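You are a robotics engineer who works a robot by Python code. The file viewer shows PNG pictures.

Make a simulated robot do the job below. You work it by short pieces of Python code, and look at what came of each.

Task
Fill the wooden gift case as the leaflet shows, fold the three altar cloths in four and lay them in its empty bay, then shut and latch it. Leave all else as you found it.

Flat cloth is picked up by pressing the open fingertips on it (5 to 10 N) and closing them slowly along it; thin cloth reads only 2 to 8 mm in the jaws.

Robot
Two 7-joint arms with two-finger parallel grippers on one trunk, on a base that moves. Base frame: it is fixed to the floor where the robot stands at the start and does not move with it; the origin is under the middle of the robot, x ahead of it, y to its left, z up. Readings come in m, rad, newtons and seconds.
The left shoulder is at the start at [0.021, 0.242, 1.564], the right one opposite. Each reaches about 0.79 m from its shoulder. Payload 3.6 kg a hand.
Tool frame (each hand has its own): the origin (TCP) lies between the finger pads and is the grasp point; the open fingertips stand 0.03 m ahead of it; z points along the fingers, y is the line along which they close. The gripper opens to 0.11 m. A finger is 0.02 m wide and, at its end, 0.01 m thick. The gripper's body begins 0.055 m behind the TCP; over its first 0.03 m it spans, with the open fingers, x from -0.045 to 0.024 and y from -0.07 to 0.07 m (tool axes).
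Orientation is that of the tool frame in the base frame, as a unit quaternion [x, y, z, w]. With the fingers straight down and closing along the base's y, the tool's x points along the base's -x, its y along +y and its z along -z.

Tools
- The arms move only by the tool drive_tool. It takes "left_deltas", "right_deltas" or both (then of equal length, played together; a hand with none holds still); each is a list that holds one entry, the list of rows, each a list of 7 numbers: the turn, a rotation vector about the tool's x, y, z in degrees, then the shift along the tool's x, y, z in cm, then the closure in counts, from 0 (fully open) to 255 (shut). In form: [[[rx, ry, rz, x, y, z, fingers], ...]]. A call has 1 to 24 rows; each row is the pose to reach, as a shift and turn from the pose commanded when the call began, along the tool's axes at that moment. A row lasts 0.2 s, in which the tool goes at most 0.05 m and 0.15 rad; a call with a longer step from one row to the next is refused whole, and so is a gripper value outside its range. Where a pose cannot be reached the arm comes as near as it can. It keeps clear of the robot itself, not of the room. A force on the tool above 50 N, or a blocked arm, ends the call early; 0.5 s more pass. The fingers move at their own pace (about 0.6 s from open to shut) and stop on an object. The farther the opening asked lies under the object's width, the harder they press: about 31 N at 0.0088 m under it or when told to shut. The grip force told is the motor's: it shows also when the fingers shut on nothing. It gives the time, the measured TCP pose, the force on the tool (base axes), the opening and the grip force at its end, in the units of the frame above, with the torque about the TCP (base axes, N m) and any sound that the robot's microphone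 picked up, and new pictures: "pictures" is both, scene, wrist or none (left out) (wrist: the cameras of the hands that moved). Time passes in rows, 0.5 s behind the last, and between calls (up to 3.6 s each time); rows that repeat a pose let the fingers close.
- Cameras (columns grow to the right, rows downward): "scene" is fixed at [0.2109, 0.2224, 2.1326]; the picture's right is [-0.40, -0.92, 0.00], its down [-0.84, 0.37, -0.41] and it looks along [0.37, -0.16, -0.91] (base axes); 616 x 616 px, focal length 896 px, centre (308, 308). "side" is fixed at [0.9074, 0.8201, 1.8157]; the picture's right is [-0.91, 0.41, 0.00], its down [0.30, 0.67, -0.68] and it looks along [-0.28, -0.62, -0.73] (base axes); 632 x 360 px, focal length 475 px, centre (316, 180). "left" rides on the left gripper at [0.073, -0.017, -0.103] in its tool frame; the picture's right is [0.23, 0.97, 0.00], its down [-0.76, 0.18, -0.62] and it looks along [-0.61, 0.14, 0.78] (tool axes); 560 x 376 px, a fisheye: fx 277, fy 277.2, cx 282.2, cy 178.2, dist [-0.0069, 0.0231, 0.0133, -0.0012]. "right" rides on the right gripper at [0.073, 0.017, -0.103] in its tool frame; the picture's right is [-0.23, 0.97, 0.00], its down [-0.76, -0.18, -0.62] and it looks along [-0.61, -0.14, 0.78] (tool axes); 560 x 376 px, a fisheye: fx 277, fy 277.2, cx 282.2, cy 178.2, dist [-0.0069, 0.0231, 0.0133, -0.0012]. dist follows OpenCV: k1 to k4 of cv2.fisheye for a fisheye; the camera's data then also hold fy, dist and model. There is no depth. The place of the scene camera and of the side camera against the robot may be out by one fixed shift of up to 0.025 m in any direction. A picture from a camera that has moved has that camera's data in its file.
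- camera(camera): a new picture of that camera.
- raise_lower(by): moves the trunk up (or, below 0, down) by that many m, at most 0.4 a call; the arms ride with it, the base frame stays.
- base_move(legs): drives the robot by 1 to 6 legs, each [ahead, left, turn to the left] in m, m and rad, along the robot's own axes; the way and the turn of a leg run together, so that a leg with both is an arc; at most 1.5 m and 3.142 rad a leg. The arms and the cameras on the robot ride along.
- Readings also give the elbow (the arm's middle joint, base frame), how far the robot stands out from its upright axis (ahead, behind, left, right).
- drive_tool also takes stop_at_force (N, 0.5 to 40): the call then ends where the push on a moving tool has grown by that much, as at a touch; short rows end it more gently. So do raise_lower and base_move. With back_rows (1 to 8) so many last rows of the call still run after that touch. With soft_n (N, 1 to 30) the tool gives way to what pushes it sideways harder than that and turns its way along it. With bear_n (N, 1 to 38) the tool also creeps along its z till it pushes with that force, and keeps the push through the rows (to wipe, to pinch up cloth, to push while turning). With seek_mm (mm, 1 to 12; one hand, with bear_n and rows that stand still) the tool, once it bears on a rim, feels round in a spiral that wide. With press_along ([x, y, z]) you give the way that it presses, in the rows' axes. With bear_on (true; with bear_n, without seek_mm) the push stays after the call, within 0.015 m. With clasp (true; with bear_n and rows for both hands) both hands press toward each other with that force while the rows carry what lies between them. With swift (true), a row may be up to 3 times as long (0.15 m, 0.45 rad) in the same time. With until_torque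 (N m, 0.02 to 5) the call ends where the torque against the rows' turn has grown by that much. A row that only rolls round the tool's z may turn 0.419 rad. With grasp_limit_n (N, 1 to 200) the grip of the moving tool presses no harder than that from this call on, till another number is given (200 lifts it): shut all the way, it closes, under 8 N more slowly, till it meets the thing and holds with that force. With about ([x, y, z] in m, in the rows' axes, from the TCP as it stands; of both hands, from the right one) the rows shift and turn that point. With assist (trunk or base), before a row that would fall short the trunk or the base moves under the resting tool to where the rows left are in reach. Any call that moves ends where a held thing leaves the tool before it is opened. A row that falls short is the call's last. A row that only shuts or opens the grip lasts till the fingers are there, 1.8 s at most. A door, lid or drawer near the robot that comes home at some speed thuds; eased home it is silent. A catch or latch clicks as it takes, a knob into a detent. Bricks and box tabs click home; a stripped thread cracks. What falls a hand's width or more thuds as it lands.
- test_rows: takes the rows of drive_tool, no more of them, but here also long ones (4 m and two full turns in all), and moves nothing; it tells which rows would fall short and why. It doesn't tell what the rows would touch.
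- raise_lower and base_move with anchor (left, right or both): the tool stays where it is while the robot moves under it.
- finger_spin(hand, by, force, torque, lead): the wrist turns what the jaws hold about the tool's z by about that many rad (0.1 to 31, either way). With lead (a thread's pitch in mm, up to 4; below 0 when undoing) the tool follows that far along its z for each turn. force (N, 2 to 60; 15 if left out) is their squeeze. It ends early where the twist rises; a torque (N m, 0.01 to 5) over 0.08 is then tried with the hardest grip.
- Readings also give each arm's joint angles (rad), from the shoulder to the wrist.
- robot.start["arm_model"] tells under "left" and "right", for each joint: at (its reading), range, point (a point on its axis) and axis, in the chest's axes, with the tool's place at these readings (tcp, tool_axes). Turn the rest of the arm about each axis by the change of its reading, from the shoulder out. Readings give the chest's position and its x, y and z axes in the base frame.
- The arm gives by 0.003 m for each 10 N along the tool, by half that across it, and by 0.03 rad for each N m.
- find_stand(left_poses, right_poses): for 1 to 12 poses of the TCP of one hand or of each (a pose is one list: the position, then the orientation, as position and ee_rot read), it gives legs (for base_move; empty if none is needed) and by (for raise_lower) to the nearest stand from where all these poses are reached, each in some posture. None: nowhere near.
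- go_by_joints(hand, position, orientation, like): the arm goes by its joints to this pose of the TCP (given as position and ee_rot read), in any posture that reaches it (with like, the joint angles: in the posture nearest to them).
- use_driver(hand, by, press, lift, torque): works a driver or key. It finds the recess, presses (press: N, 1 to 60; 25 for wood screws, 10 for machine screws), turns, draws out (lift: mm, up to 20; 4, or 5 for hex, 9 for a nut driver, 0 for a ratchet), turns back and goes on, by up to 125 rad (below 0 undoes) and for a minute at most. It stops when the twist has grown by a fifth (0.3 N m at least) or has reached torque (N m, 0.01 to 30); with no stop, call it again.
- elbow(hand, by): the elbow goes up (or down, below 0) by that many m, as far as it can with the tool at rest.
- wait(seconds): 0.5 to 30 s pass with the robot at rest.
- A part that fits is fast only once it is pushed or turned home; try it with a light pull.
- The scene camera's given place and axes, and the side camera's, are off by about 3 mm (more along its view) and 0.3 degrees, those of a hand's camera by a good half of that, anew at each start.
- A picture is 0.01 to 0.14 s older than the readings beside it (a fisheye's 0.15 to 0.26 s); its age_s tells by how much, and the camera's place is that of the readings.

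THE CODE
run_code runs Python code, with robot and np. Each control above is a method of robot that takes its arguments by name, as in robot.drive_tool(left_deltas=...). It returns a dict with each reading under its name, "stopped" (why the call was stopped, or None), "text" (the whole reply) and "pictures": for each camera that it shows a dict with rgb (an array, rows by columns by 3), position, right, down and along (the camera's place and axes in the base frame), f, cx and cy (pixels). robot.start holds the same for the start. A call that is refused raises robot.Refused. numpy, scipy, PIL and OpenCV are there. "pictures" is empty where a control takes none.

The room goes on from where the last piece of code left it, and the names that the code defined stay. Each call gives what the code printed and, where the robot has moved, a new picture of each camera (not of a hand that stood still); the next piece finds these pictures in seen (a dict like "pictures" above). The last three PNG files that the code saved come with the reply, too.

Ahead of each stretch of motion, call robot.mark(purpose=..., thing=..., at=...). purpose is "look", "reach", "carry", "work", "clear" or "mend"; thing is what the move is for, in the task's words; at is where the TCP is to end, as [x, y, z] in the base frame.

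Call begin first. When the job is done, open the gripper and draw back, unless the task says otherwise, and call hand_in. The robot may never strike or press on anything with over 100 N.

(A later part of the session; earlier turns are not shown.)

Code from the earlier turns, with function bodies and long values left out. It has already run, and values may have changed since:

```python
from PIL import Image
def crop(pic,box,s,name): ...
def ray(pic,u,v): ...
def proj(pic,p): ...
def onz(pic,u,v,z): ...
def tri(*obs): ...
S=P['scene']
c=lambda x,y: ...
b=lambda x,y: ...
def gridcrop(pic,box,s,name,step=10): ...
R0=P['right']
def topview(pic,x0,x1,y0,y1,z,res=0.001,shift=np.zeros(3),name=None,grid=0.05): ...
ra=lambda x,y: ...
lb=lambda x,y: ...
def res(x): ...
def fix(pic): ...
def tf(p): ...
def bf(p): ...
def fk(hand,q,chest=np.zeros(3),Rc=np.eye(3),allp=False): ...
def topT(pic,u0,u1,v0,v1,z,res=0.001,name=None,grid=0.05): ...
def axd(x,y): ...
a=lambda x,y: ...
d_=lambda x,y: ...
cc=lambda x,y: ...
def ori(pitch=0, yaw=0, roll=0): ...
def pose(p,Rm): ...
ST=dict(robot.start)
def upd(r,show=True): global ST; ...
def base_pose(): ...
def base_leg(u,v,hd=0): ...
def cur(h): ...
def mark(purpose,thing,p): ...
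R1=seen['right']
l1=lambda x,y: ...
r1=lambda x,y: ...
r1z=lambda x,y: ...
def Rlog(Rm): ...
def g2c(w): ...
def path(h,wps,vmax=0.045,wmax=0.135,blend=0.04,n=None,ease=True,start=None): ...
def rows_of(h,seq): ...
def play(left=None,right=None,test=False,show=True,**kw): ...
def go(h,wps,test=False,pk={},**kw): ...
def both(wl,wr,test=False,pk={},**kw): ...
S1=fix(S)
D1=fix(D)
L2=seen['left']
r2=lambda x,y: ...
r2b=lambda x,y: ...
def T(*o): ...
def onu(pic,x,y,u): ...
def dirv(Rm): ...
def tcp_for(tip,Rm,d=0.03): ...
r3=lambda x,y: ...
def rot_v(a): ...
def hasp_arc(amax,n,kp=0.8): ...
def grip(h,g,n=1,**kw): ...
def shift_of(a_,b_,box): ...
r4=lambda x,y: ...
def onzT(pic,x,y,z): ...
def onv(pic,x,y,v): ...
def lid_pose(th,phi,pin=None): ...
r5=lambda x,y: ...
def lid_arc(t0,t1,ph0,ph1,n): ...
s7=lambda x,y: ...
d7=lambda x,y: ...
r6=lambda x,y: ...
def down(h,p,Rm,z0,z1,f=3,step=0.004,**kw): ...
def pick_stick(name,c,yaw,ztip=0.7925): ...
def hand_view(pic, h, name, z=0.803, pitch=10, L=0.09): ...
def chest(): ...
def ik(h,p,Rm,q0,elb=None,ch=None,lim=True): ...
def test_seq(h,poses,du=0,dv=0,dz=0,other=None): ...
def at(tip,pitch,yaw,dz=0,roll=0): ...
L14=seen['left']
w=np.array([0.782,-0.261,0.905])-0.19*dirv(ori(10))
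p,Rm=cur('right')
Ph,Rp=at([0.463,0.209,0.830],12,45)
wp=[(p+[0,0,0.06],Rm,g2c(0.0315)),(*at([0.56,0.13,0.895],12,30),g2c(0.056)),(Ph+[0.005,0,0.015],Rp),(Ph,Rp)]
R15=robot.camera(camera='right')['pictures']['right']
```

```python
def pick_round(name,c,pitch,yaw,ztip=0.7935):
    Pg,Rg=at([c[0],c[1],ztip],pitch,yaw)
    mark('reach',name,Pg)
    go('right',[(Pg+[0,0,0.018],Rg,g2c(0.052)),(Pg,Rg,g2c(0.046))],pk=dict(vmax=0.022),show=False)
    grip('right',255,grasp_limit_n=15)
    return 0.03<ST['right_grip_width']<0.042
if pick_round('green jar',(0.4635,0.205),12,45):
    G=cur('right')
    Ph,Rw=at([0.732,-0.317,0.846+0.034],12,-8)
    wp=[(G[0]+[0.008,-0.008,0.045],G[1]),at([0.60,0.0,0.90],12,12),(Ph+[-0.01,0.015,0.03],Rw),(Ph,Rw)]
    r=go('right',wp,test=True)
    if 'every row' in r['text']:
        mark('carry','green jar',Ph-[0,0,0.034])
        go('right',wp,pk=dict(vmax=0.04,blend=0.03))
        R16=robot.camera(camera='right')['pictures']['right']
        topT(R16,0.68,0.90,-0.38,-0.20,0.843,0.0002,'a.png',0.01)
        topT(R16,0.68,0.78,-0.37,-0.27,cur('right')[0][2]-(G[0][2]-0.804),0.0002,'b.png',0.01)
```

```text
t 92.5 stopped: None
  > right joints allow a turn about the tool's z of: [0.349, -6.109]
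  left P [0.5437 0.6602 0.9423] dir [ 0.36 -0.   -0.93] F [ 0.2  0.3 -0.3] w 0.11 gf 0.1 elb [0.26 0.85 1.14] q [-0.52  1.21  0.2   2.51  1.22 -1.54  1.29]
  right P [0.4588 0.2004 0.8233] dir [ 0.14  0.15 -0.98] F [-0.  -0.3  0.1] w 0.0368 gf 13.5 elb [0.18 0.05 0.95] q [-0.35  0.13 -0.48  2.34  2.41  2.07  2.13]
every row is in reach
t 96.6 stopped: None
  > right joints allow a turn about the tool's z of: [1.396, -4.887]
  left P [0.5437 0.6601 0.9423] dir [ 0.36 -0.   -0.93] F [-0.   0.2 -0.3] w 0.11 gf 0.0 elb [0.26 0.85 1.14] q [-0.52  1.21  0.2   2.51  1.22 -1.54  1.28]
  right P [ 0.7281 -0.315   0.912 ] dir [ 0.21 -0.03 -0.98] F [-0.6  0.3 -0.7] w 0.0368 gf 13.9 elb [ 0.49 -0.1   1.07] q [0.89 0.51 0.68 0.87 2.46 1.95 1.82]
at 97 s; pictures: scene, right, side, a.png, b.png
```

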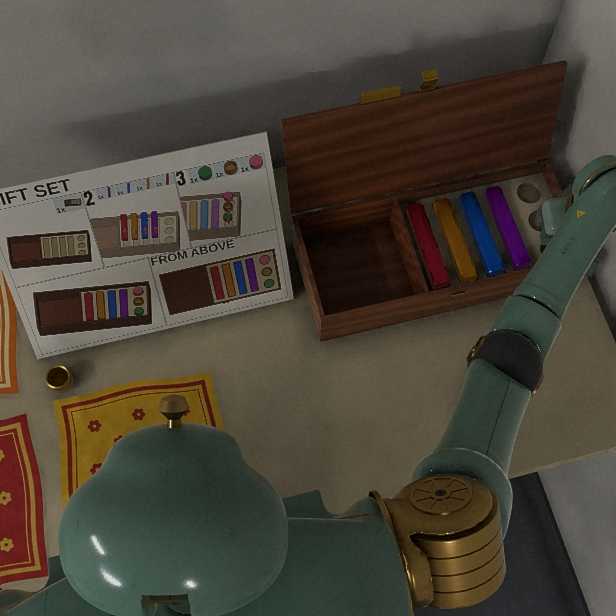

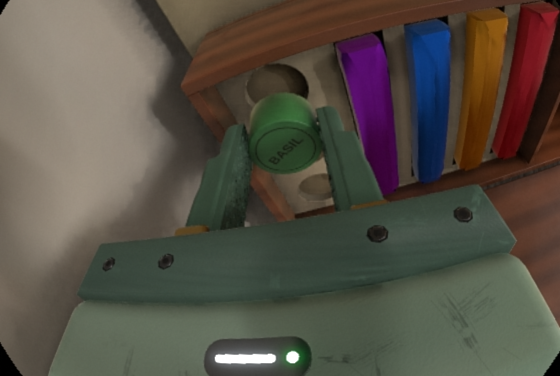

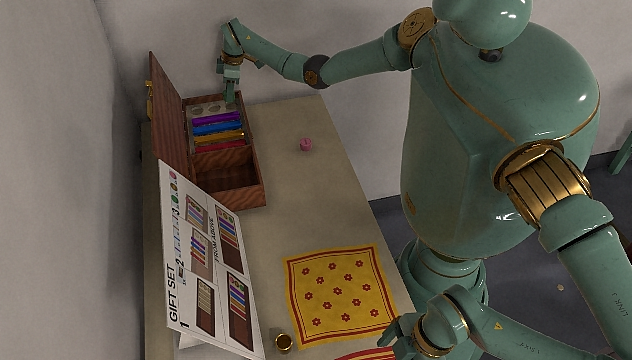

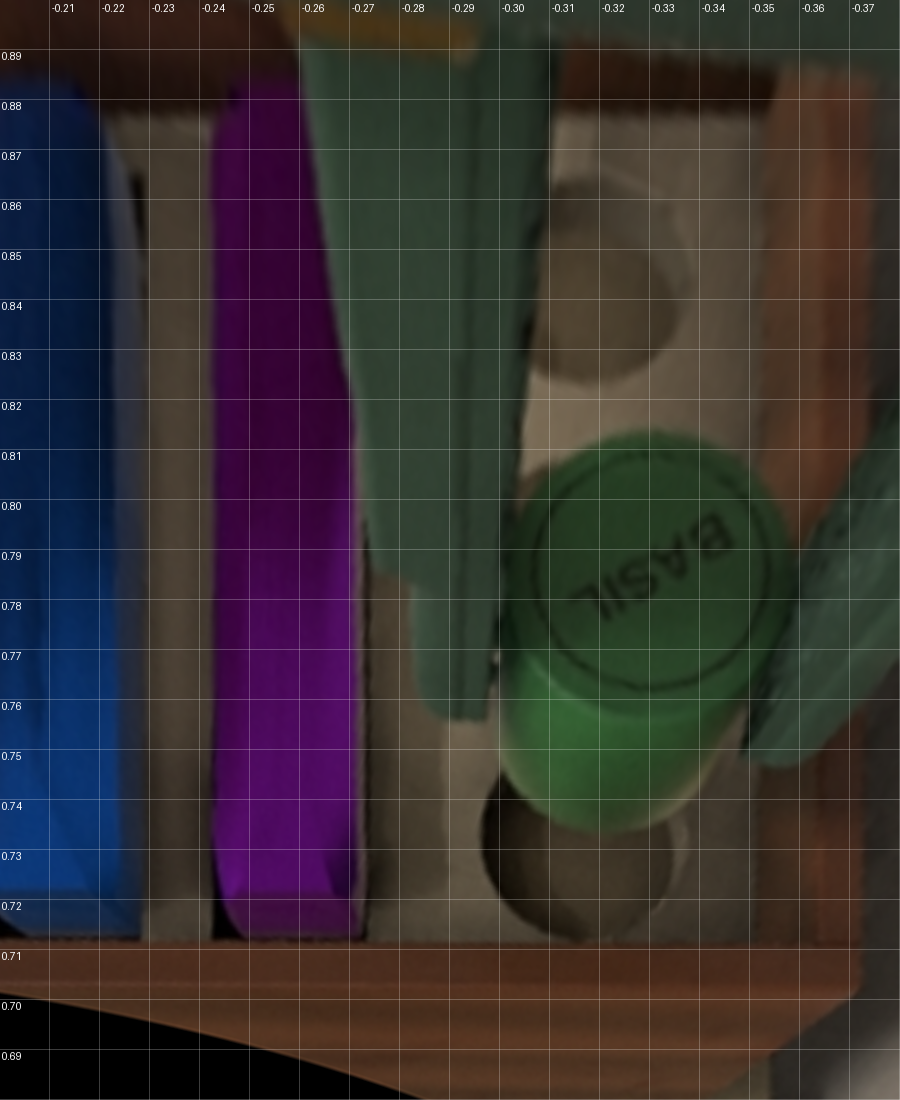

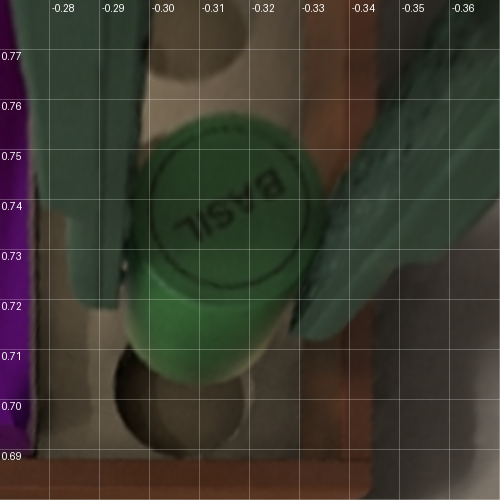

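```python
def rescale(pic,uv,z0,z1):
    c_=tf(pic['position']);k=(c_[2]-z1)/(c_[2]-z0);return c_[:2]+(np.array(uv)-c_[:2])*k,k
print(tf(R16['position']),cur('right')[0],dirv(cur('right')[1]))
z0=cur('right')[0][2]-(G[0][2]-0.804)
for dz in(0,0.002,0.004): print(dz,rescale(R16,(0.738,-0.316),z0,z0+dz))
print(rescale(R16,(0.703,-0.309),z0,z0-0.025))
print('R15',[rescale(R15,(0.4635,0.2047),0.805,z) for z in(0.803,0.805,0.807)])
def draw_circ(pic,circs,box,s,name):
    from PIL import ImageDraw
    im=Image.fromarray(pic['rgb']).crop(box);im=im.resize((int(im.width*s),int(im.height*s)),Image.BICUBIC);d=ImageDraw.Draw(im)
    for c_,r_,col in circs:
        for t in np.linspace(0,2*np.pi,60):
            x,y=(proj(pic,bf(np.array(c_)+[r_*np.cos(t),r_*np.sin(t),0]))-box[:2])*s;d.ellipse([x-1,y-1,x+1,y+1],fill=col)
    im.save(name)
draw_circ(R16,[([0.7355,-0.3152,z0+0.003],0.0185,'yellow'),([0.7355,-0.3152,z0-0.025],0.0185,'red'),([0.7325,-0.3172,0.843],0.0207,'cyan')],(220,45,350,190),7,'a.png')
```

```text
[ 0.6397 -0.2857  0.9964] [ 0.7281 -0.315   0.912 ] [ 0.2092 -0.0289 -0.9774]
0 (array([ 0.738, -0.316]), np.float64(1.0))
0.002 (array([ 0.7361, -0.3154]), np.float64(0.9807135969141755))
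0.004 (array([ 0.7342, -0.3148]), np.float64(0.961427193828351))
(array([ 0.7183, -0.3146]), np.float64(1.2410800385728067))
R15 [(array([0.4647, 0.2055]), np.float64(1.0143988480921526)), (array([0.4635, 0.2047]), np.float64(1.0)), (array([0.4623, 0.2039]), np.float64(0.9856011519078474))]
at 97 s; pictures: a.png
```

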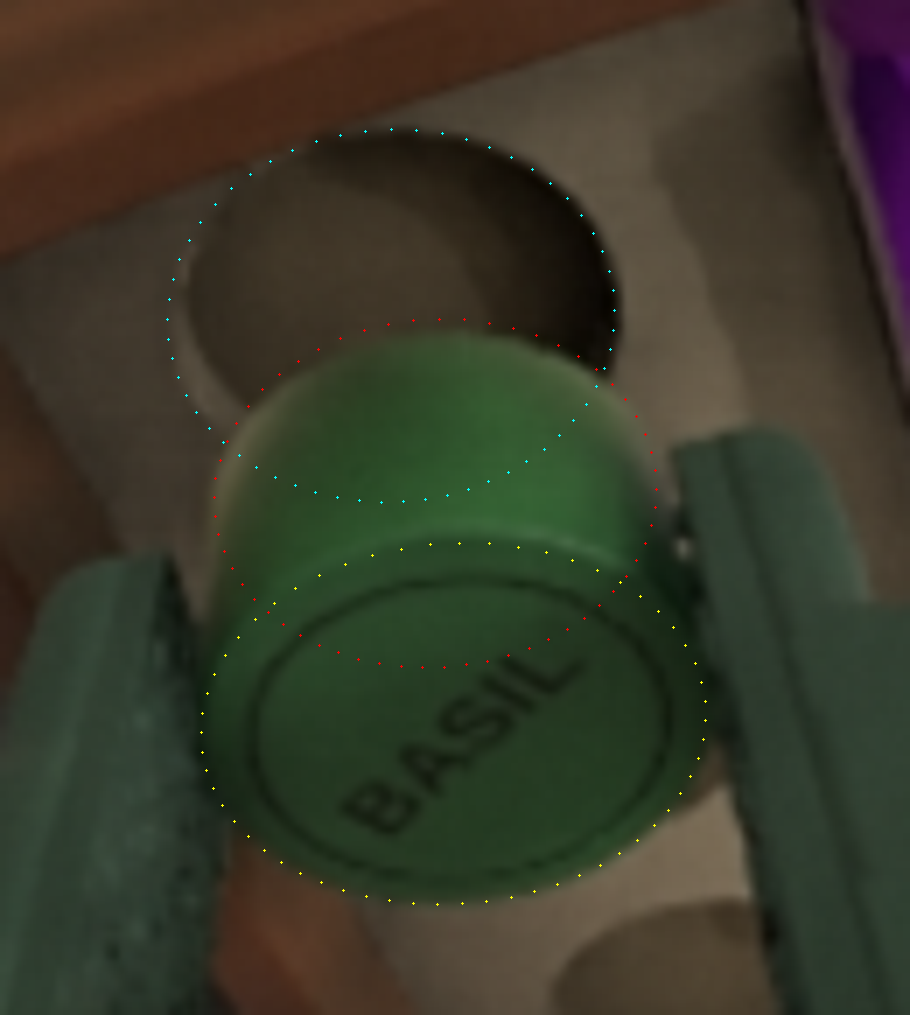

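```python
down('right',[0.7248,-0.3169],cur('right')[1],0.904,0.870)
R17=robot.camera(camera='right')['pictures']['right'];gridcrop(R17,(200,45,380,200),6,'a.png')
```

```text
t 99.2 stopped: stopped in row 9 (right hand): the force on the tool changed by as much as was asked; the commanded pose now lies on the row's line, as far along as the tool got
  > right joints allow a turn about the tool's z of: [1.222, -4.887]
  > stopped in row 9 (right hand): the force on the tool changed by as much as was asked; the commanded pose now lies on the row's line, as far along as the tool got
  left P [0.5438 0.6602 0.9422] dir [ 0.36 -0.   -0.93] F [ 0.2  0.2 -0.1] w 0.11 gf 0.0 elb [0.26 0.85 1.14] q [-0.52  1.21  0.2   2.51  1.22 -1.54  1.29]
  right P [ 0.7247 -0.317   0.8761] dir [ 0.21 -0.03 -0.98] F [-0.5 -0.3  1.2] w 0.0368 gf 13.6 elb [ 0.5  -0.09  1.07] q [0.91 0.48 0.79 0.77 2.44 1.79 1.83]
at 99 s; pictures: scene, right, side, a.png
```

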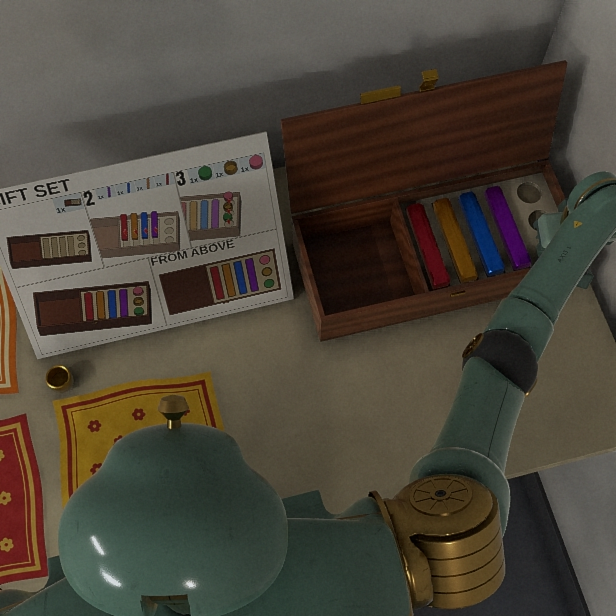

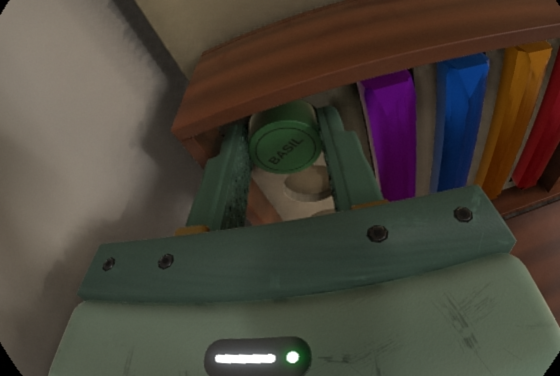

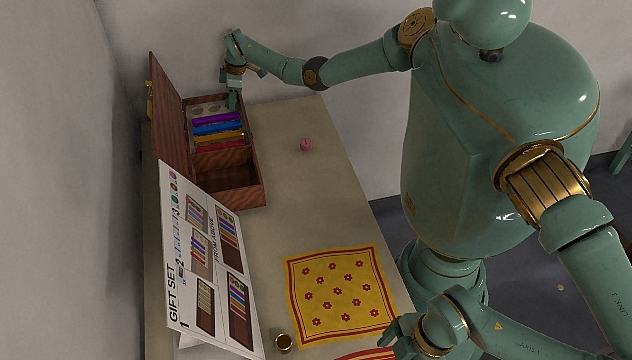

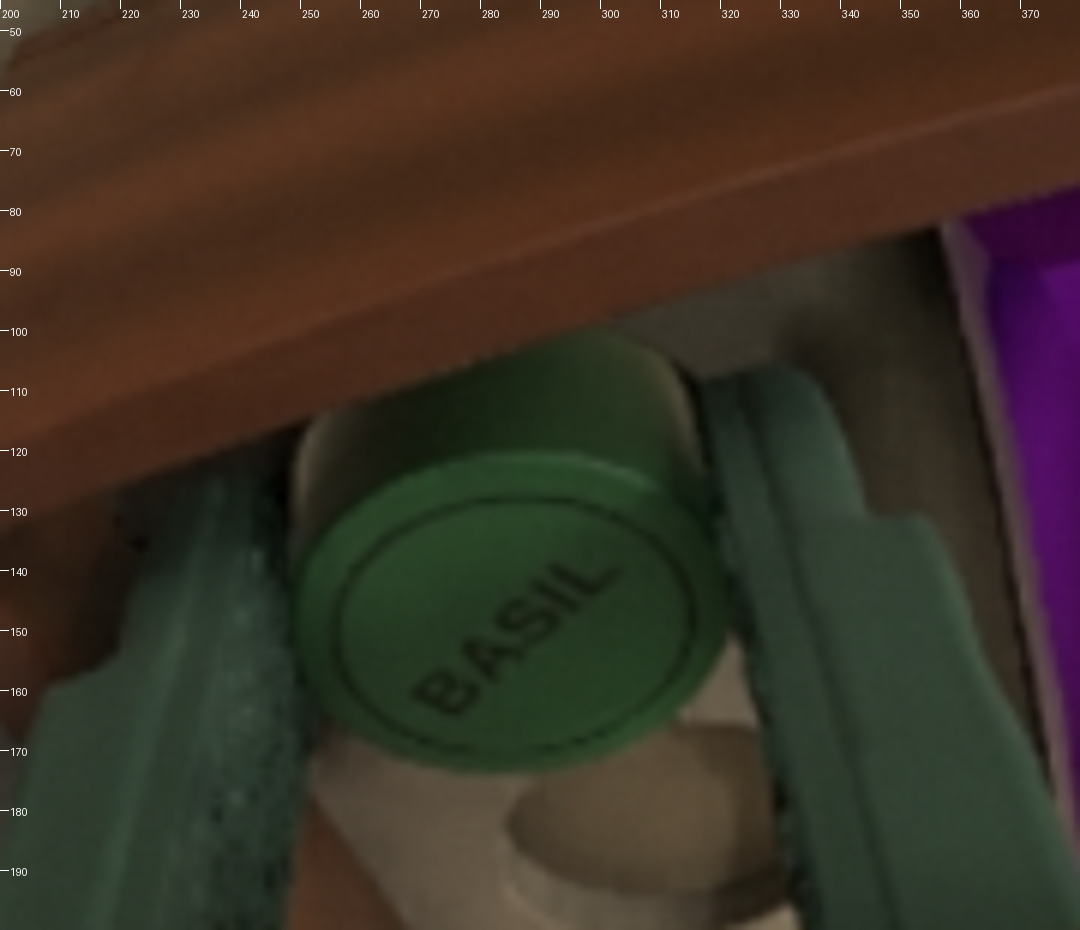

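```python
print(T((S1,58,376),(D1,140+576/4,80+1047/4)),T((L2,311,161),(S1,58,376)))
p,Rm=cur('right')
for dv in(0.12,0.15,0.18):
    o=np.array([0,dv,0])
    g=[(p+[0,0,0.06]+o,Rm),at([0.66,0.1+dv,0.90],12,10),at([0.731,0.497,0.793],12,25,.04),at([0.731,0.497,0.793],12,25),at([0.72,0.49,0.793],12,25,.06),at([0.66,0.3,0.90],12,0)]
    print(dv,test_seq('right',g,dv=dv))
for v in(0.10,0.14,0.18):
    dv=v-base_pose()[1];o=np.array([0,dv,0])
    g=[(p+[0,0,0.06]+o,Rm),at([0.787,-0.317,0.846],12,-5,.05),at([0.787,-0.317,0.846],12,-5),at([0.787,-0.317,0.846],12,-5,.05),at([0.533,-0.125,0.793],15,0,.05),at([0.533,-0.125,0.793],15,0),at([0.6,-0.15,0.9],15,0),at([0.843,-0.317,0.846],15,-5,.05),at([0.843,-0.317,0.846],15,-5)]
    print(v,test_seq('right',g,dv=dv))
```

```text
(array([0.7284, 0.4965, 0.808 ]), [0.0015, 0.0015]) (array([0.7306, 0.4967, 0.8056]), [0.0005, 0.0005])
0.12 right hand would fall short: row 3 (row 3: the arm would meet the robot's body; short by 0.085 m and 0.087 rad; another posture of the arm reaches the last pose; with assist the robot looks for a place from which the rows are in reach)
0.15 every row is in reach
0.18 every row is in reach
0.1 every row is in reach
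0.14 every row is in reach
0.18 every row is in reach
at 99 s; pictures: scene, side
```

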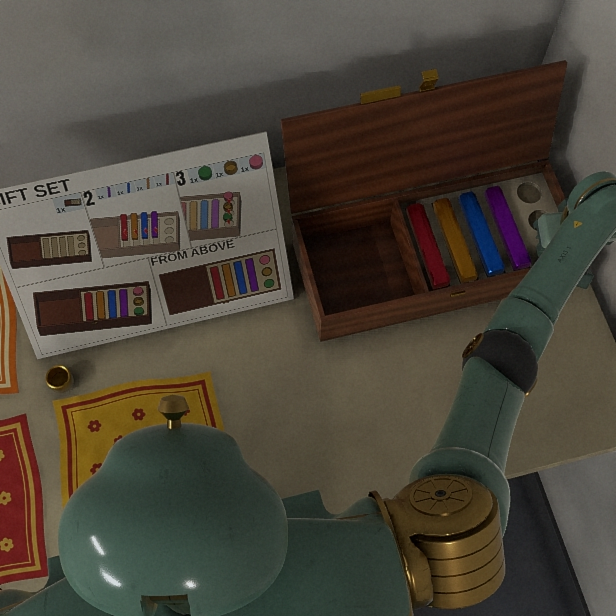

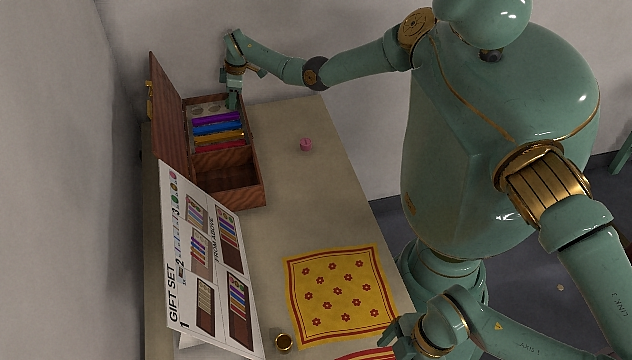

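```python
print('leaflet',T((S1,267,132),(D1,159,159)),onzT(S1,293,299,0.779),onzT(S1,37,359,0.779))
p,Rm=cur('right')
Ph,Rp=at([0.728,0.494-0.17,0.838],12,25)
wp=[(p+[0,0,0.06],Rm,g2c(0.0415)),(*at([0.68,0.0,0.905],12,5),g2c(0.056)),(Ph+[-0.01,-0.05,0.03],Rp),(Ph,Rp)]
r=go('right',wp,test=True)
if 'every row' in r['text']:
    mark('clear','green jar',p+[0,0,0.055])
    grip('right',g2c(0.0415))
    mark('reach','brass cup',Ph+[0,0.17,0])
    go('right',wp,pk=dict(blend=0.03),show=False)
    u,v,hd=base_pose()
    upd(robot.base_move(legs=[base_leg(0.235,v+0.174)]));print(base_pose())
    R18=robot.camera(camera='right')['pictures']['right']
    topT(R18,0.66,0.80,0.43,0.57,0.806,0.0002,'a.png',0.01)
```

```text
leaflet (array([0.9251, 0.1091, 1.0408]), [0.0023, 0.0023]) [0.7799 0.1104 0.779 ] [0.7787 0.5299 0.779 ]
every row is in reach
t 99.8 stopped: None
  > right joints allow a turn about the tool's z of: [1.222, -4.887]
  left P [0.5438 0.66   0.9423] dir [ 0.36 -0.   -0.93] F [0.1 0.5 0.1] w 0.11 gf 0.1 elb [0.26 0.85 1.14] q [-0.52  1.21  0.2   2.51  1.22 -1.54  1.29]
  right P [ 0.7237 -0.317   0.8754] dir [ 0.21 -0.03 -0.98] F [ 0.   0.  -0.3] w 0.0416 gf 0.1 elb [ 0.49 -0.09  1.07] q [0.9  0.48 0.79 0.78 2.44 1.79 1.83]
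t 106.8 stopped: None
  left P [0.5419 0.8317 0.942 ] dir [ 0.36 -0.   -0.93] F [-0.1 -0.  -0.1] w 0.11 gf 0.1 elb [0.25 1.02 1.14] q [-0.52  1.21  0.2   2.51  1.22 -1.54  1.29]
  right P [0.7203 0.4928 0.8663] dir [ 0.19  0.08 -0.98] F [-0.4 -0.1 -0.3] w 0.0568 gf 0.0 elb [0.46 0.31 0.99] q [ 0.61 -0.16 -0.61  1.4   2.55  2.1   2.63]
(np.float64(0.23328293443632847), np.float64(0.48499183756097963), np.float64(-0.04109939917166515))
at 107 s; pictures: scene, right, left, side, a.png
```

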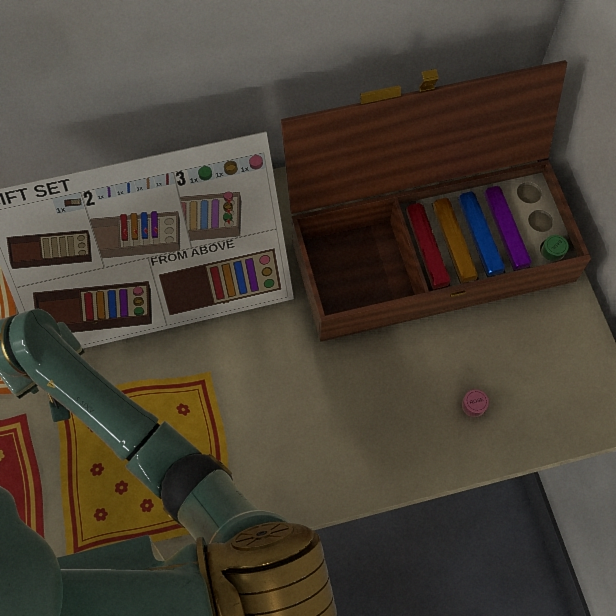

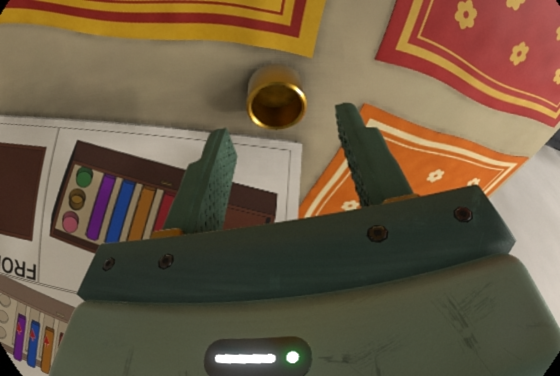

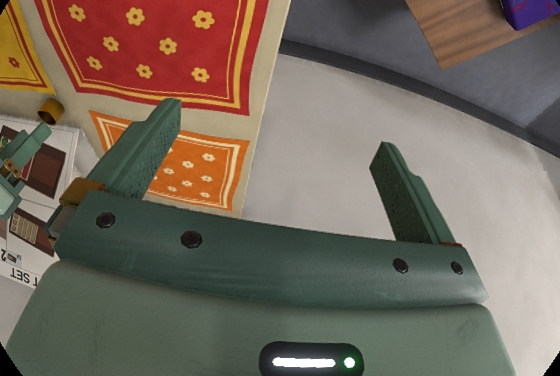

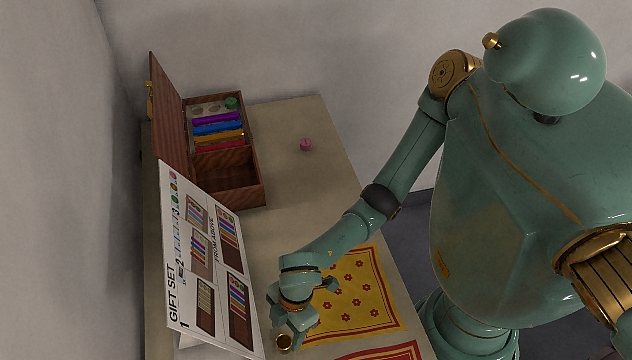

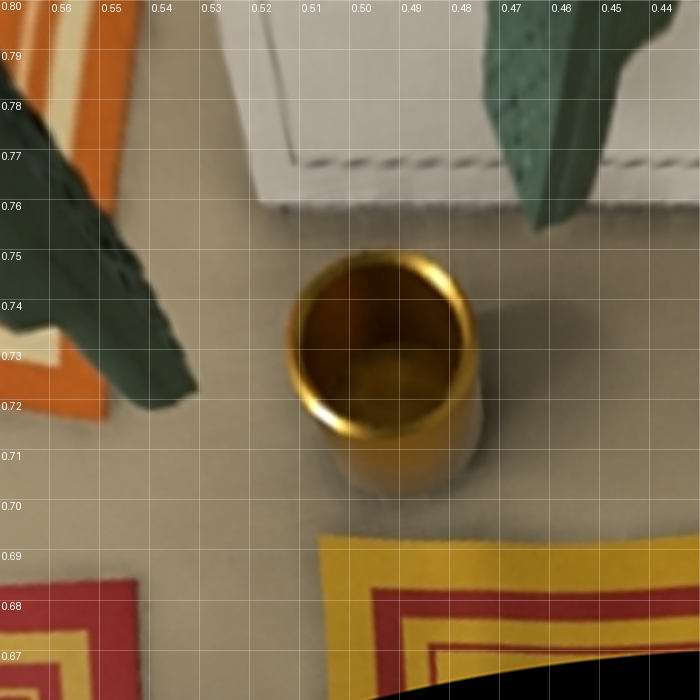

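```python
L18=seen['left']
if pick_round('brass cup',(0.7298,0.493),12,25):
    G=cur('right')
    Ph,Rw=at([0.787,-0.317,0.846+0.034],12,-4)
    wp=[(G[0]+[-0.008,-0.004,0.05],G[1]),at([0.68,0.36,0.905],12,8)]
    r=go('right',wp,test=True)
    if 'every row' in r['text']:
        mark('carry','brass cup',Ph-[0,0,0.034])
        go('right',wp,pk=dict(vmax=0.04,blend=0.03),show=False)
        upd(robot.base_move(legs=[base_leg(0.237,0.165)]));print(base_pose())
        wp=[(Ph+[-0.01,0.015,0.028],Rw),(Ph,Rw)]
        r=go('right',wp,test=True)
        if 'every row' in r['text']:
            go('right',wp,pk=dict(vmax=0.04,blend=0.03))
            R16=robot.camera(camera='right')['pictures']['right']
            topT(R16,0.68,0.90,-0.38,-0.20,0.843,0.0002,'a.png',0.01)
            z0=cur('right')[0][2]-(G[0][2]-0.807)
            topT(R16,0.74,0.84,-0.37,-0.27,z0,0.0002,'b.png',0.01)
```

```text
t 108.7 stopped: None
  > right joints allow a turn about the tool's z of: [0.0, -5.76]
  left P [0.542  0.8311 0.9422] dir [ 0.36 -0.   -0.93] F [ 0.  -0.2 -0.1] w 0.11 gf 0.1 elb [0.25 1.02 1.14] q [-0.52  1.21  0.2   2.51  1.22 -1.54  1.29]
  right P [0.7242 0.4894 0.823 ] dir [ 0.19  0.09 -0.98] F [ 0.1  0.  -0.3] w 0.0368 gf 13.6 elb [0.44 0.32 0.98] q [ 0.55 -0.22 -0.51  1.28  2.55  1.9   2.64]
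every row is in reach
t 113.1 stopped: None
  left P [0.5452 0.5154 0.9423] dir [ 0.36 -0.   -0.93] F [ 0.3 -0.1  0. ] w 0.11 gf 0.0 elb [0.26 0.7  1.14] q [-0.52  1.21  0.2   2.51  1.22 -1.54  1.29]
  right P [0.6763 0.0447 0.9351] dir [ 0.2   0.03 -0.98] F [-0.3  0.2 -0.6] w 0.0368 gf 12.5 elb [ 0.45 -0.12  0.97] q [ 0.55  0.19 -0.55  1.96  2.31  2.74  2.49]
(np.float64(0.23472236770796262), np.float64(0.17125300025858808), np.float64(-0.27028251722399466))
every row is in reach
t 116.1 stopped: None
  > right joints allow a turn about the tool's z of: [1.222, -5.236]
  left P [0.5452 0.5161 0.9422] dir [ 0.36 -0.   -0.93] F [0.2 0.  0.1] w 0.11 gf 0.0 elb [0.26 0.71 1.14] q [-0.52  1.21  0.2   2.51  1.22 -1.54  1.29]
  right P [ 0.7812 -0.3158  0.91  ] dir [ 0.21 -0.02 -0.98] F [-0.2 -0.2 -0.5] w 0.0368 gf 13.1 elb [ 0.49 -0.18  1.03] q [0.77 0.32 0.37 1.19 2.5  2.12 2.01]
at 116 s; pictures: scene, right, left, side, a.png, b.png
```

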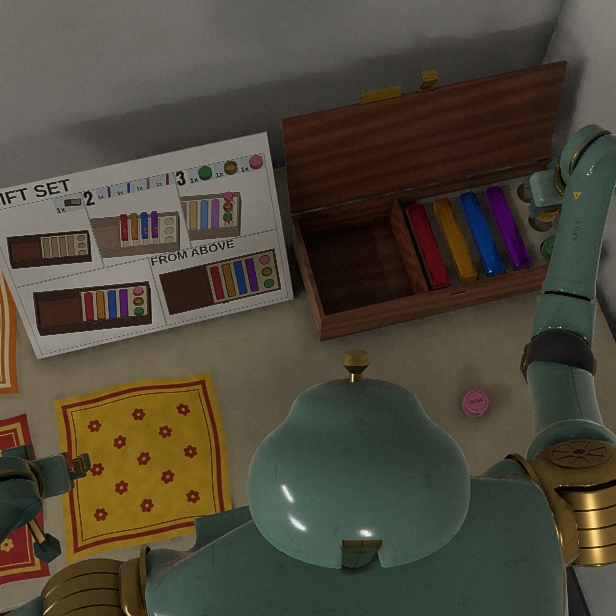

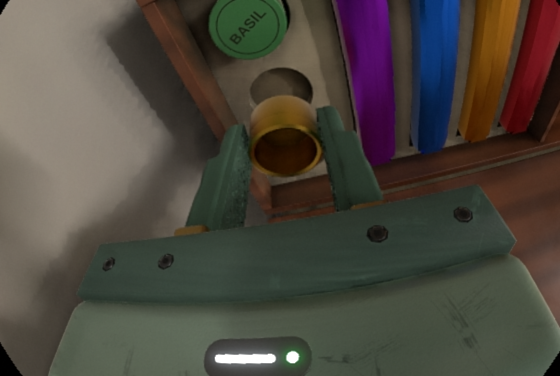

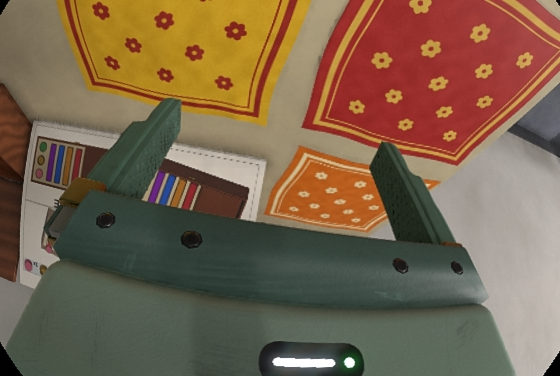

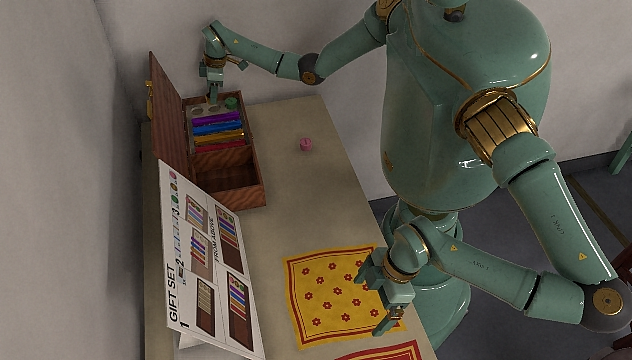

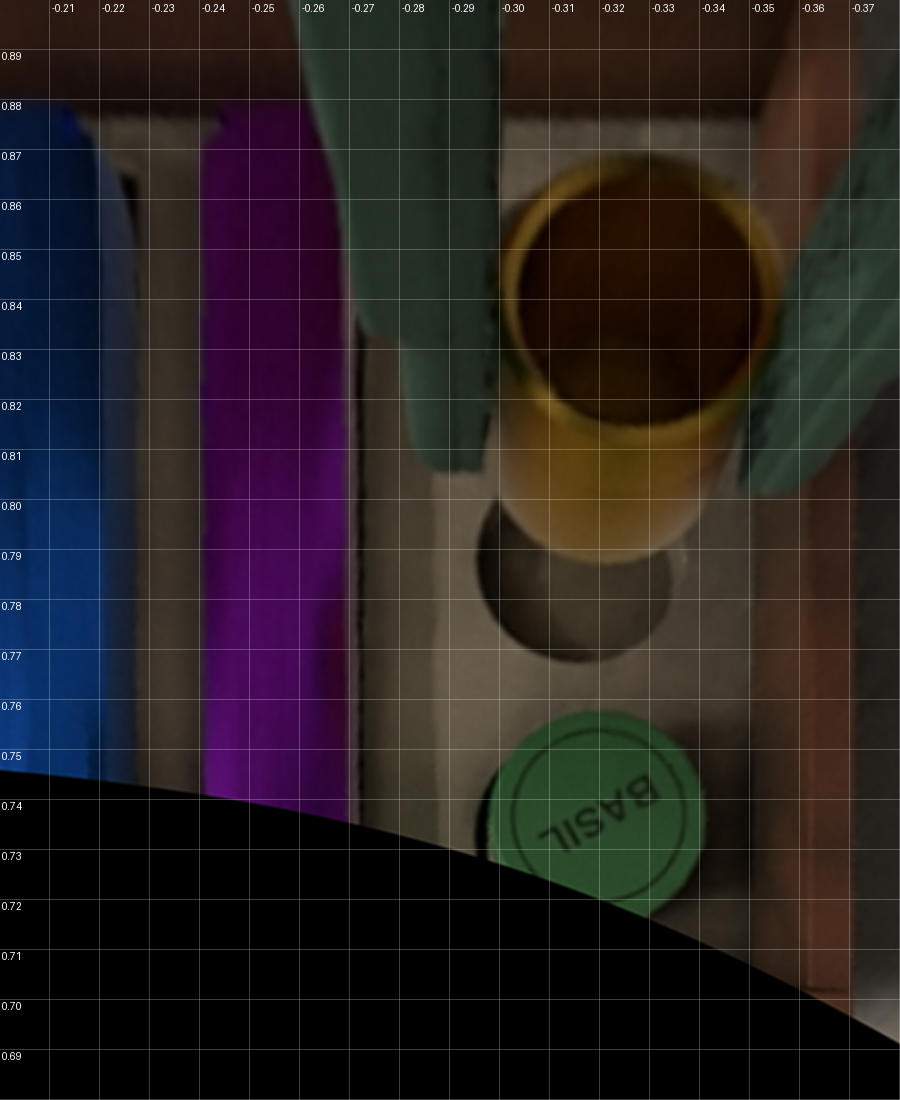

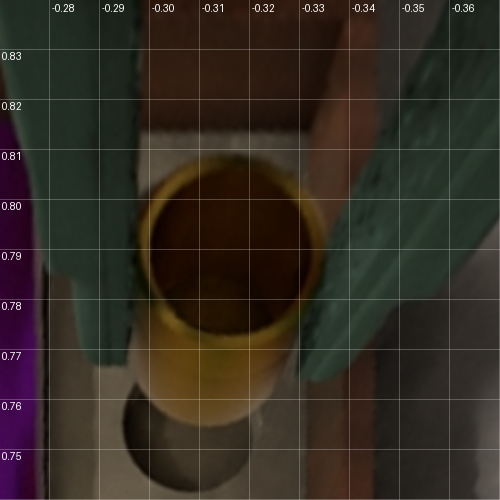

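```python
L19=seen['left']
down('right',[0.7792,-0.3156],cur('right')[1],0.902,0.870)
R17=robot.camera(camera='right')['pictures']['right'];gridcrop(R17,(200,15,380,200),5,'a.png')
```

```text
t 118.7 stopped: stopped in row 9 (right hand): the force on the tool changed by as much as was asked; the commanded pose now lies on the row's line, as far along as the tool got
  > right joints allow a turn about the tool's z of: [1.222, -5.236]
  > stopped in row 9 (right hand): the force on the tool changed by as much as was asked; the commanded pose now lies on the row's line, as far along as the tool got
  left P [0.5451 0.5163 0.9423] dir [ 0.36 -0.   -0.93] F [0.5 0.2 0. ] w 0.11 gf 0.0 elb [0.26 0.71 1.14] q [-0.52  1.21  0.2   2.51  1.22 -1.54  1.29]
  right P [ 0.7787 -0.3158  0.8757] dir [ 0.21 -0.02 -0.98] F [-0.3 -0.1 -0.7] w 0.0368 gf 13.4 elb [ 0.49 -0.17  1.02] q [0.75 0.27 0.44 1.13 2.52 1.99 2.04]
at 119 s; pictures: scene, right, side, a.png
```

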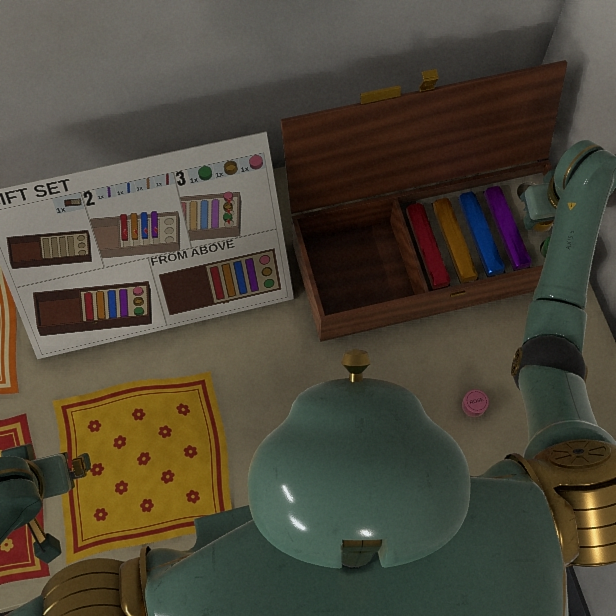

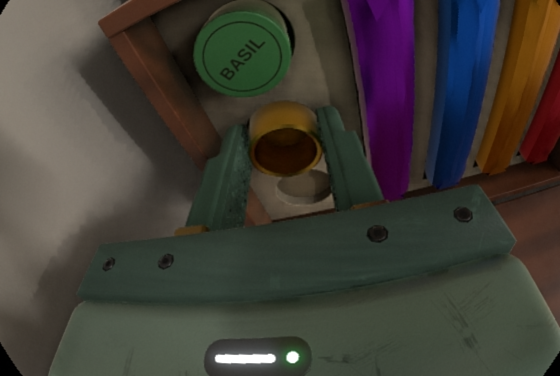

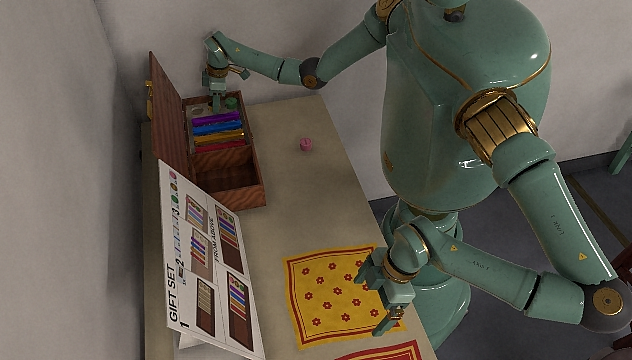

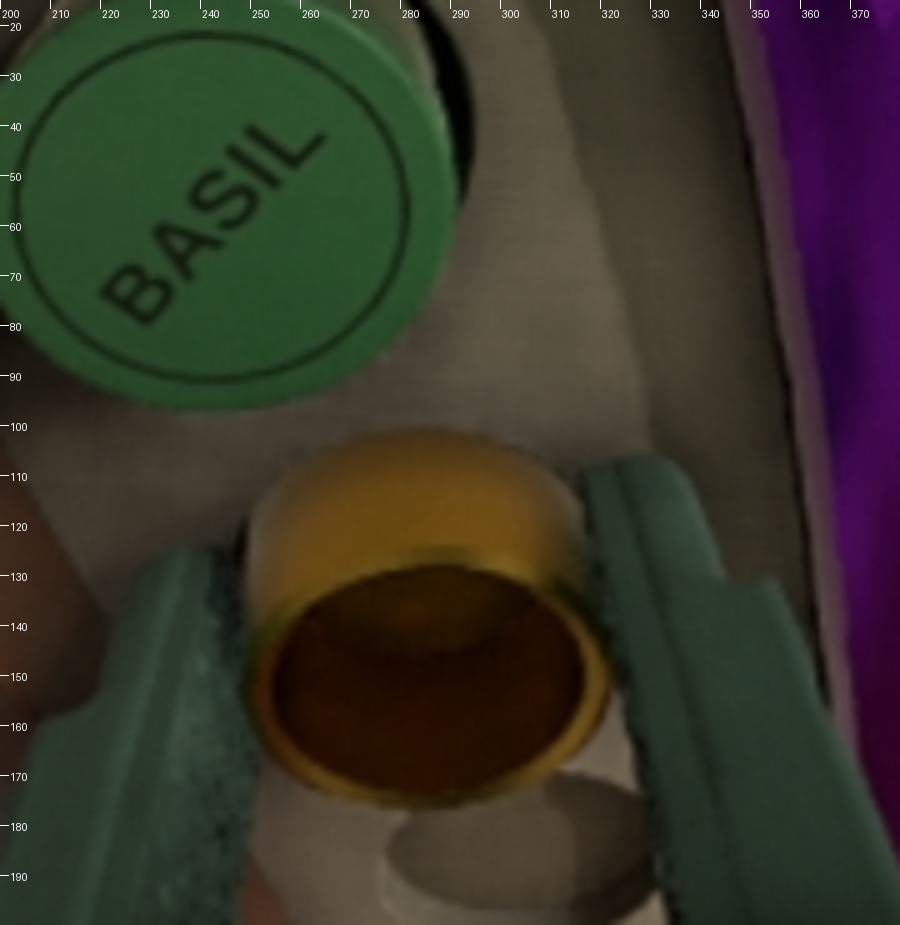

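```python
p,Rm=cur('right')
Ph,Rp=at([0.533,-0.126,0.832],14,0)
wp=[(p+[0,0,0.06],Rm,g2c(0.0415)),(*at([0.60,-0.18,0.895],14,0),g2c(0.056)),(Ph+[0.003,0,0.015],Rp),(Ph,Rp)]
r=go('right',wp,test=True)
if 'every row' in r['text']:
    mark('clear','brass cup',p+[0,0,0.055])
    grip('right',g2c(0.0415))
    mark('reach','pink jar',Ph)
    go('right',wp,pk=dict(blend=0.03))
    R18=robot.camera(camera='right')['pictures']['right']
    topT(R18,0.48,0.58,-0.18,-0.08,0.806,0.0002,'a.png',0.01)
```

```text
every row is in reach
t 119.3 stopped: None
  > right joints allow a turn about the tool's z of: [1.222, -5.236]
  left P [0.5452 0.5161 0.9422] dir [ 0.36 -0.   -0.93] F [ 0.3  0.4 -0.2] w 0.11 gf 0.1 elb [0.26 0.71 1.14] q [-0.52  1.21  0.2   2.51  1.22 -1.54  1.29]
  right P [ 0.7793 -0.316   0.8751] dir [ 0.21 -0.02 -0.98] F [-0.4 -0.1 -0.2] w 0.0416 gf 0.0 elb [ 0.49 -0.17  1.02] q [0.75 0.27 0.44 1.12 2.52 1.98 2.04]
t 122.0 stopped: None
  > right joints allow a turn about the tool's z of: [0.0, -5.76]
  left P [0.5451 0.5161 0.9423] dir [ 0.36 -0.   -0.93] F [-0.1  0.1 -0.1] w 0.11 gf 0.0 elb [0.26 0.71 1.14] q [-0.52  1.21  0.2   2.51  1.22 -1.54  1.29]
  right P [ 0.5257 -0.125   0.8627] dir [ 0.24 -0.   -0.97] F [-0.3  0.6 -1. ] w 0.0548 gf 0.2 elb [ 0.22 -0.06  0.94] q [-0.22 -0.06  0.24  2.39  2.37  2.31  2.07]
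at 122 s; pictures: scene, right, side, a.png
```

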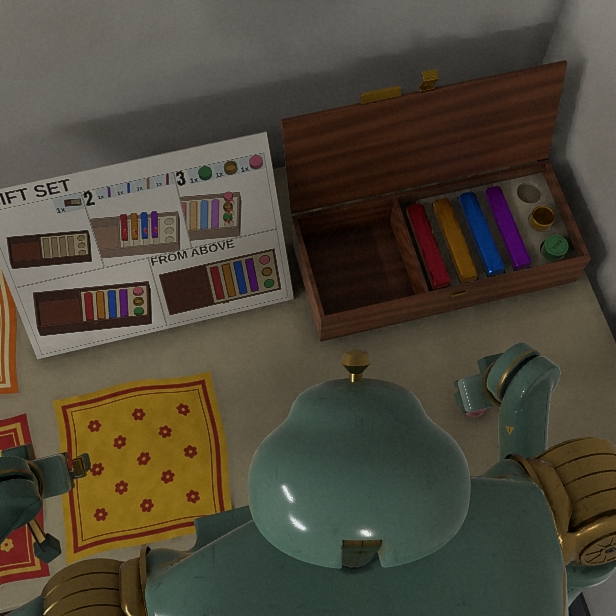

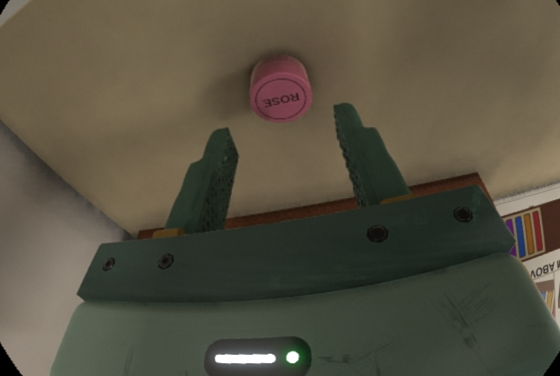

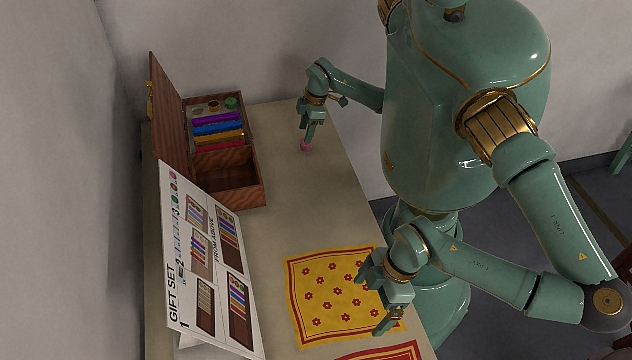

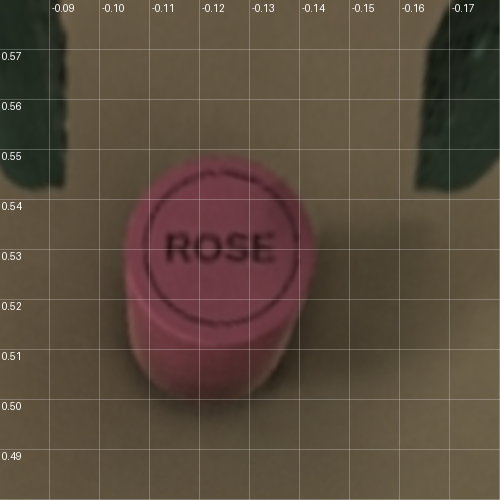

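```python
if pick_round('pink jar',(0.529,-0.1243),14,0):
    G=cur('right')
    Ph,Rw=at([0.8415,-0.3165,0.846+0.034],14,-3)
    wp=[(G[0]+[0.02,-0.01,0.07],G[1]),at([0.66,-0.22,0.905],14,0),(Ph+[-0.02,0.005,0.026],Rw),(Ph,Rw)]
    r=go('right',wp,test=True)
    if 'every row' in r['text']:
        mark('carry','pink jar',Ph-[0,0,0.034])
        go('right',wp,pk=dict(vmax=0.04,blend=0.03))
        R16=robot.camera(camera='right')['pictures']['right']
        topT(R16,0.76,0.90,-0.38,-0.24,0.843,0.0002,'a.png',0.01)
        z0=cur('right')[0][2]-(G[0][2]-0.807)
        topT(R16,0.79,0.89,-0.37,-0.27,z0,0.0002,'b.png',0.01)
```

```text
t 124.1 stopped: None
  > right joints allow a turn about the tool's z of: [0.0, -5.76]
  left P [0.5451 0.5163 0.9423] dir [ 0.36 -0.   -0.93] F [0.1 0.  0.2] w 0.11 gf 0.1 elb [0.26 0.71 1.14] q [-0.52  1.21  0.19  2.51  1.22 -1.54  1.29]
  right P [ 0.5218 -0.1249  0.822 ] dir [ 0.25 -0.   -0.97] F [-0.1  0.3 -0.4] w 0.0368 gf 14.5 elb [ 0.2  -0.05  0.94] q [-0.28 -0.08  0.24  2.28  2.54  2.04  2.22]
every row is in reach
t 127.2 stopped: None
  > right joints allow a turn about the tool's z of: [1.047, -5.236]
  left P [0.5452 0.5161 0.9422] dir [ 0.36 -0.   -0.93] F [ 0.  -0.1 -0.2] w 0.11 gf 0.1 elb [0.26 0.71 1.14] q [-0.52  1.21  0.19  2.51  1.22 -1.54  1.29]
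  right P [ 0.8351 -0.3147  0.9082] dir [ 0.24 -0.01 -0.97] F [ 0.1  0.  -0.8] w 0.0368 gf 14.0 elb [ 0.54 -0.17  1.07] q [0.99 0.27 0.46 0.83 2.48 1.84 2.08]
at 127 s; pictures: scene, right, side, a.png, b.png
```

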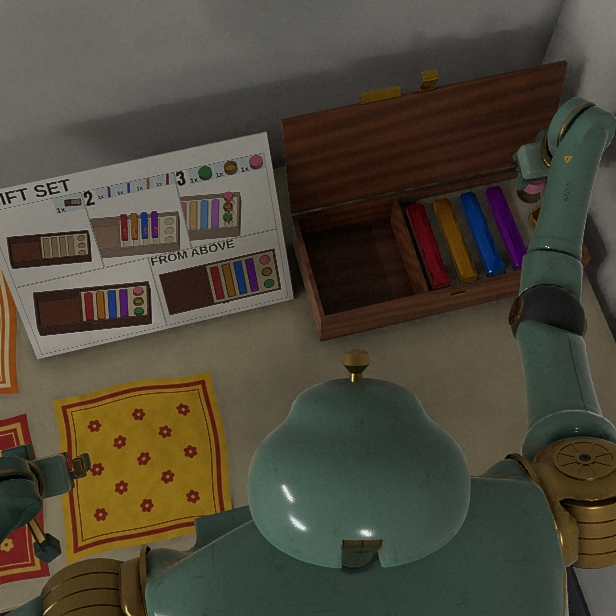

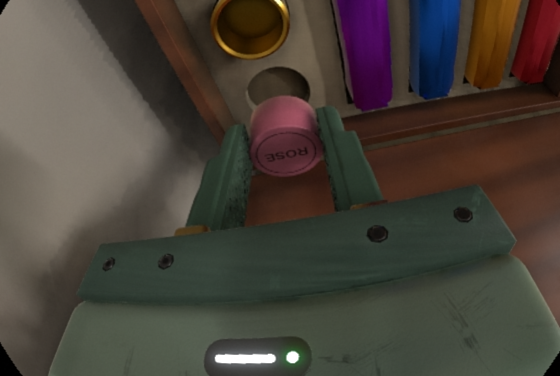

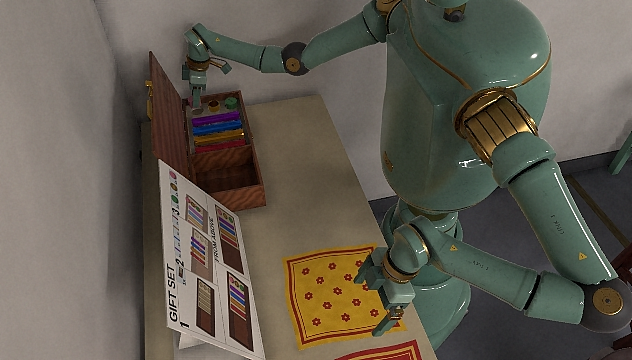

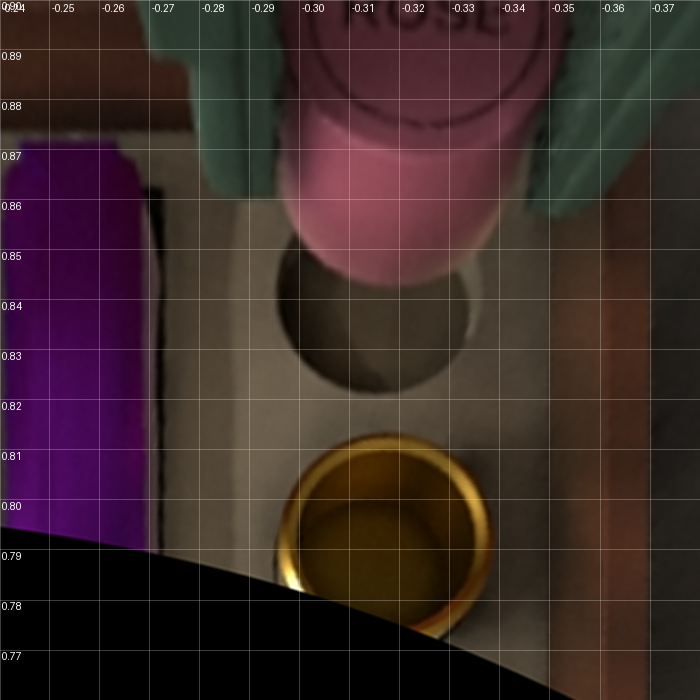

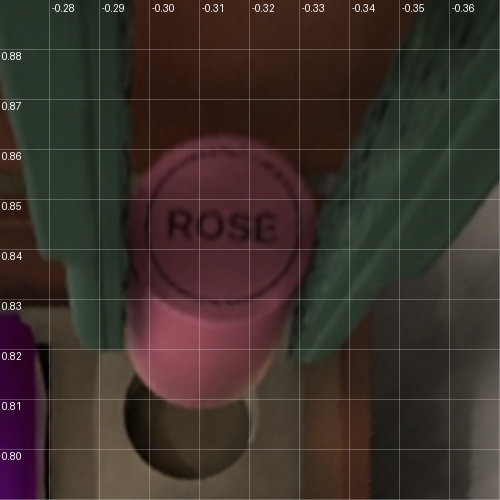

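```python
down('right',[0.8325,-0.3159],cur('right')[1],0.900,0.868)
R17=robot.camera(camera='right')['pictures']['right'];gridcrop(R17,(200,15,380,200),5,'a.png')
topT(L14,0.42,1.06,0.45,0.90,0.780,0.0006,'b.png',0.05)
topT(L19,0.42,1.06,0.22,0.90,0.780,0.0006,'c.png',0.05)
```

```text
t 129.6 stopped: stopped in row 9 (right hand): the force on the tool changed by as much as was asked; the commanded pose now lies on the row's line, as far along as the tool got
  > right joints allow a turn about the tool's z of: [1.047, -5.236]
  > stopped in row 9 (right hand): the force on the tool changed by as much as was asked; the commanded pose now lies on the row's line, as far along as the tool got
  left P [0.5452 0.5162 0.9422] dir [ 0.36 -0.   -0.93] F [ 0.1  0.1 -0.1] w 0.11 gf 0.0 elb [0.26 0.71 1.14] q [-0.52  1.21  0.19  2.51  1.22 -1.54  1.29]
  right P [ 0.8331 -0.3161  0.8758] dir [ 0.24 -0.01 -0.97] F [-0.3  0.  -0.3] w 0.0368 gf 14.6 elb [ 0.54 -0.17  1.07] q [1.   0.25 0.58 0.73 2.44 1.69 2.1 ]
at 130 s; pictures: scene, right, side, a.png, b.png, c.png
```

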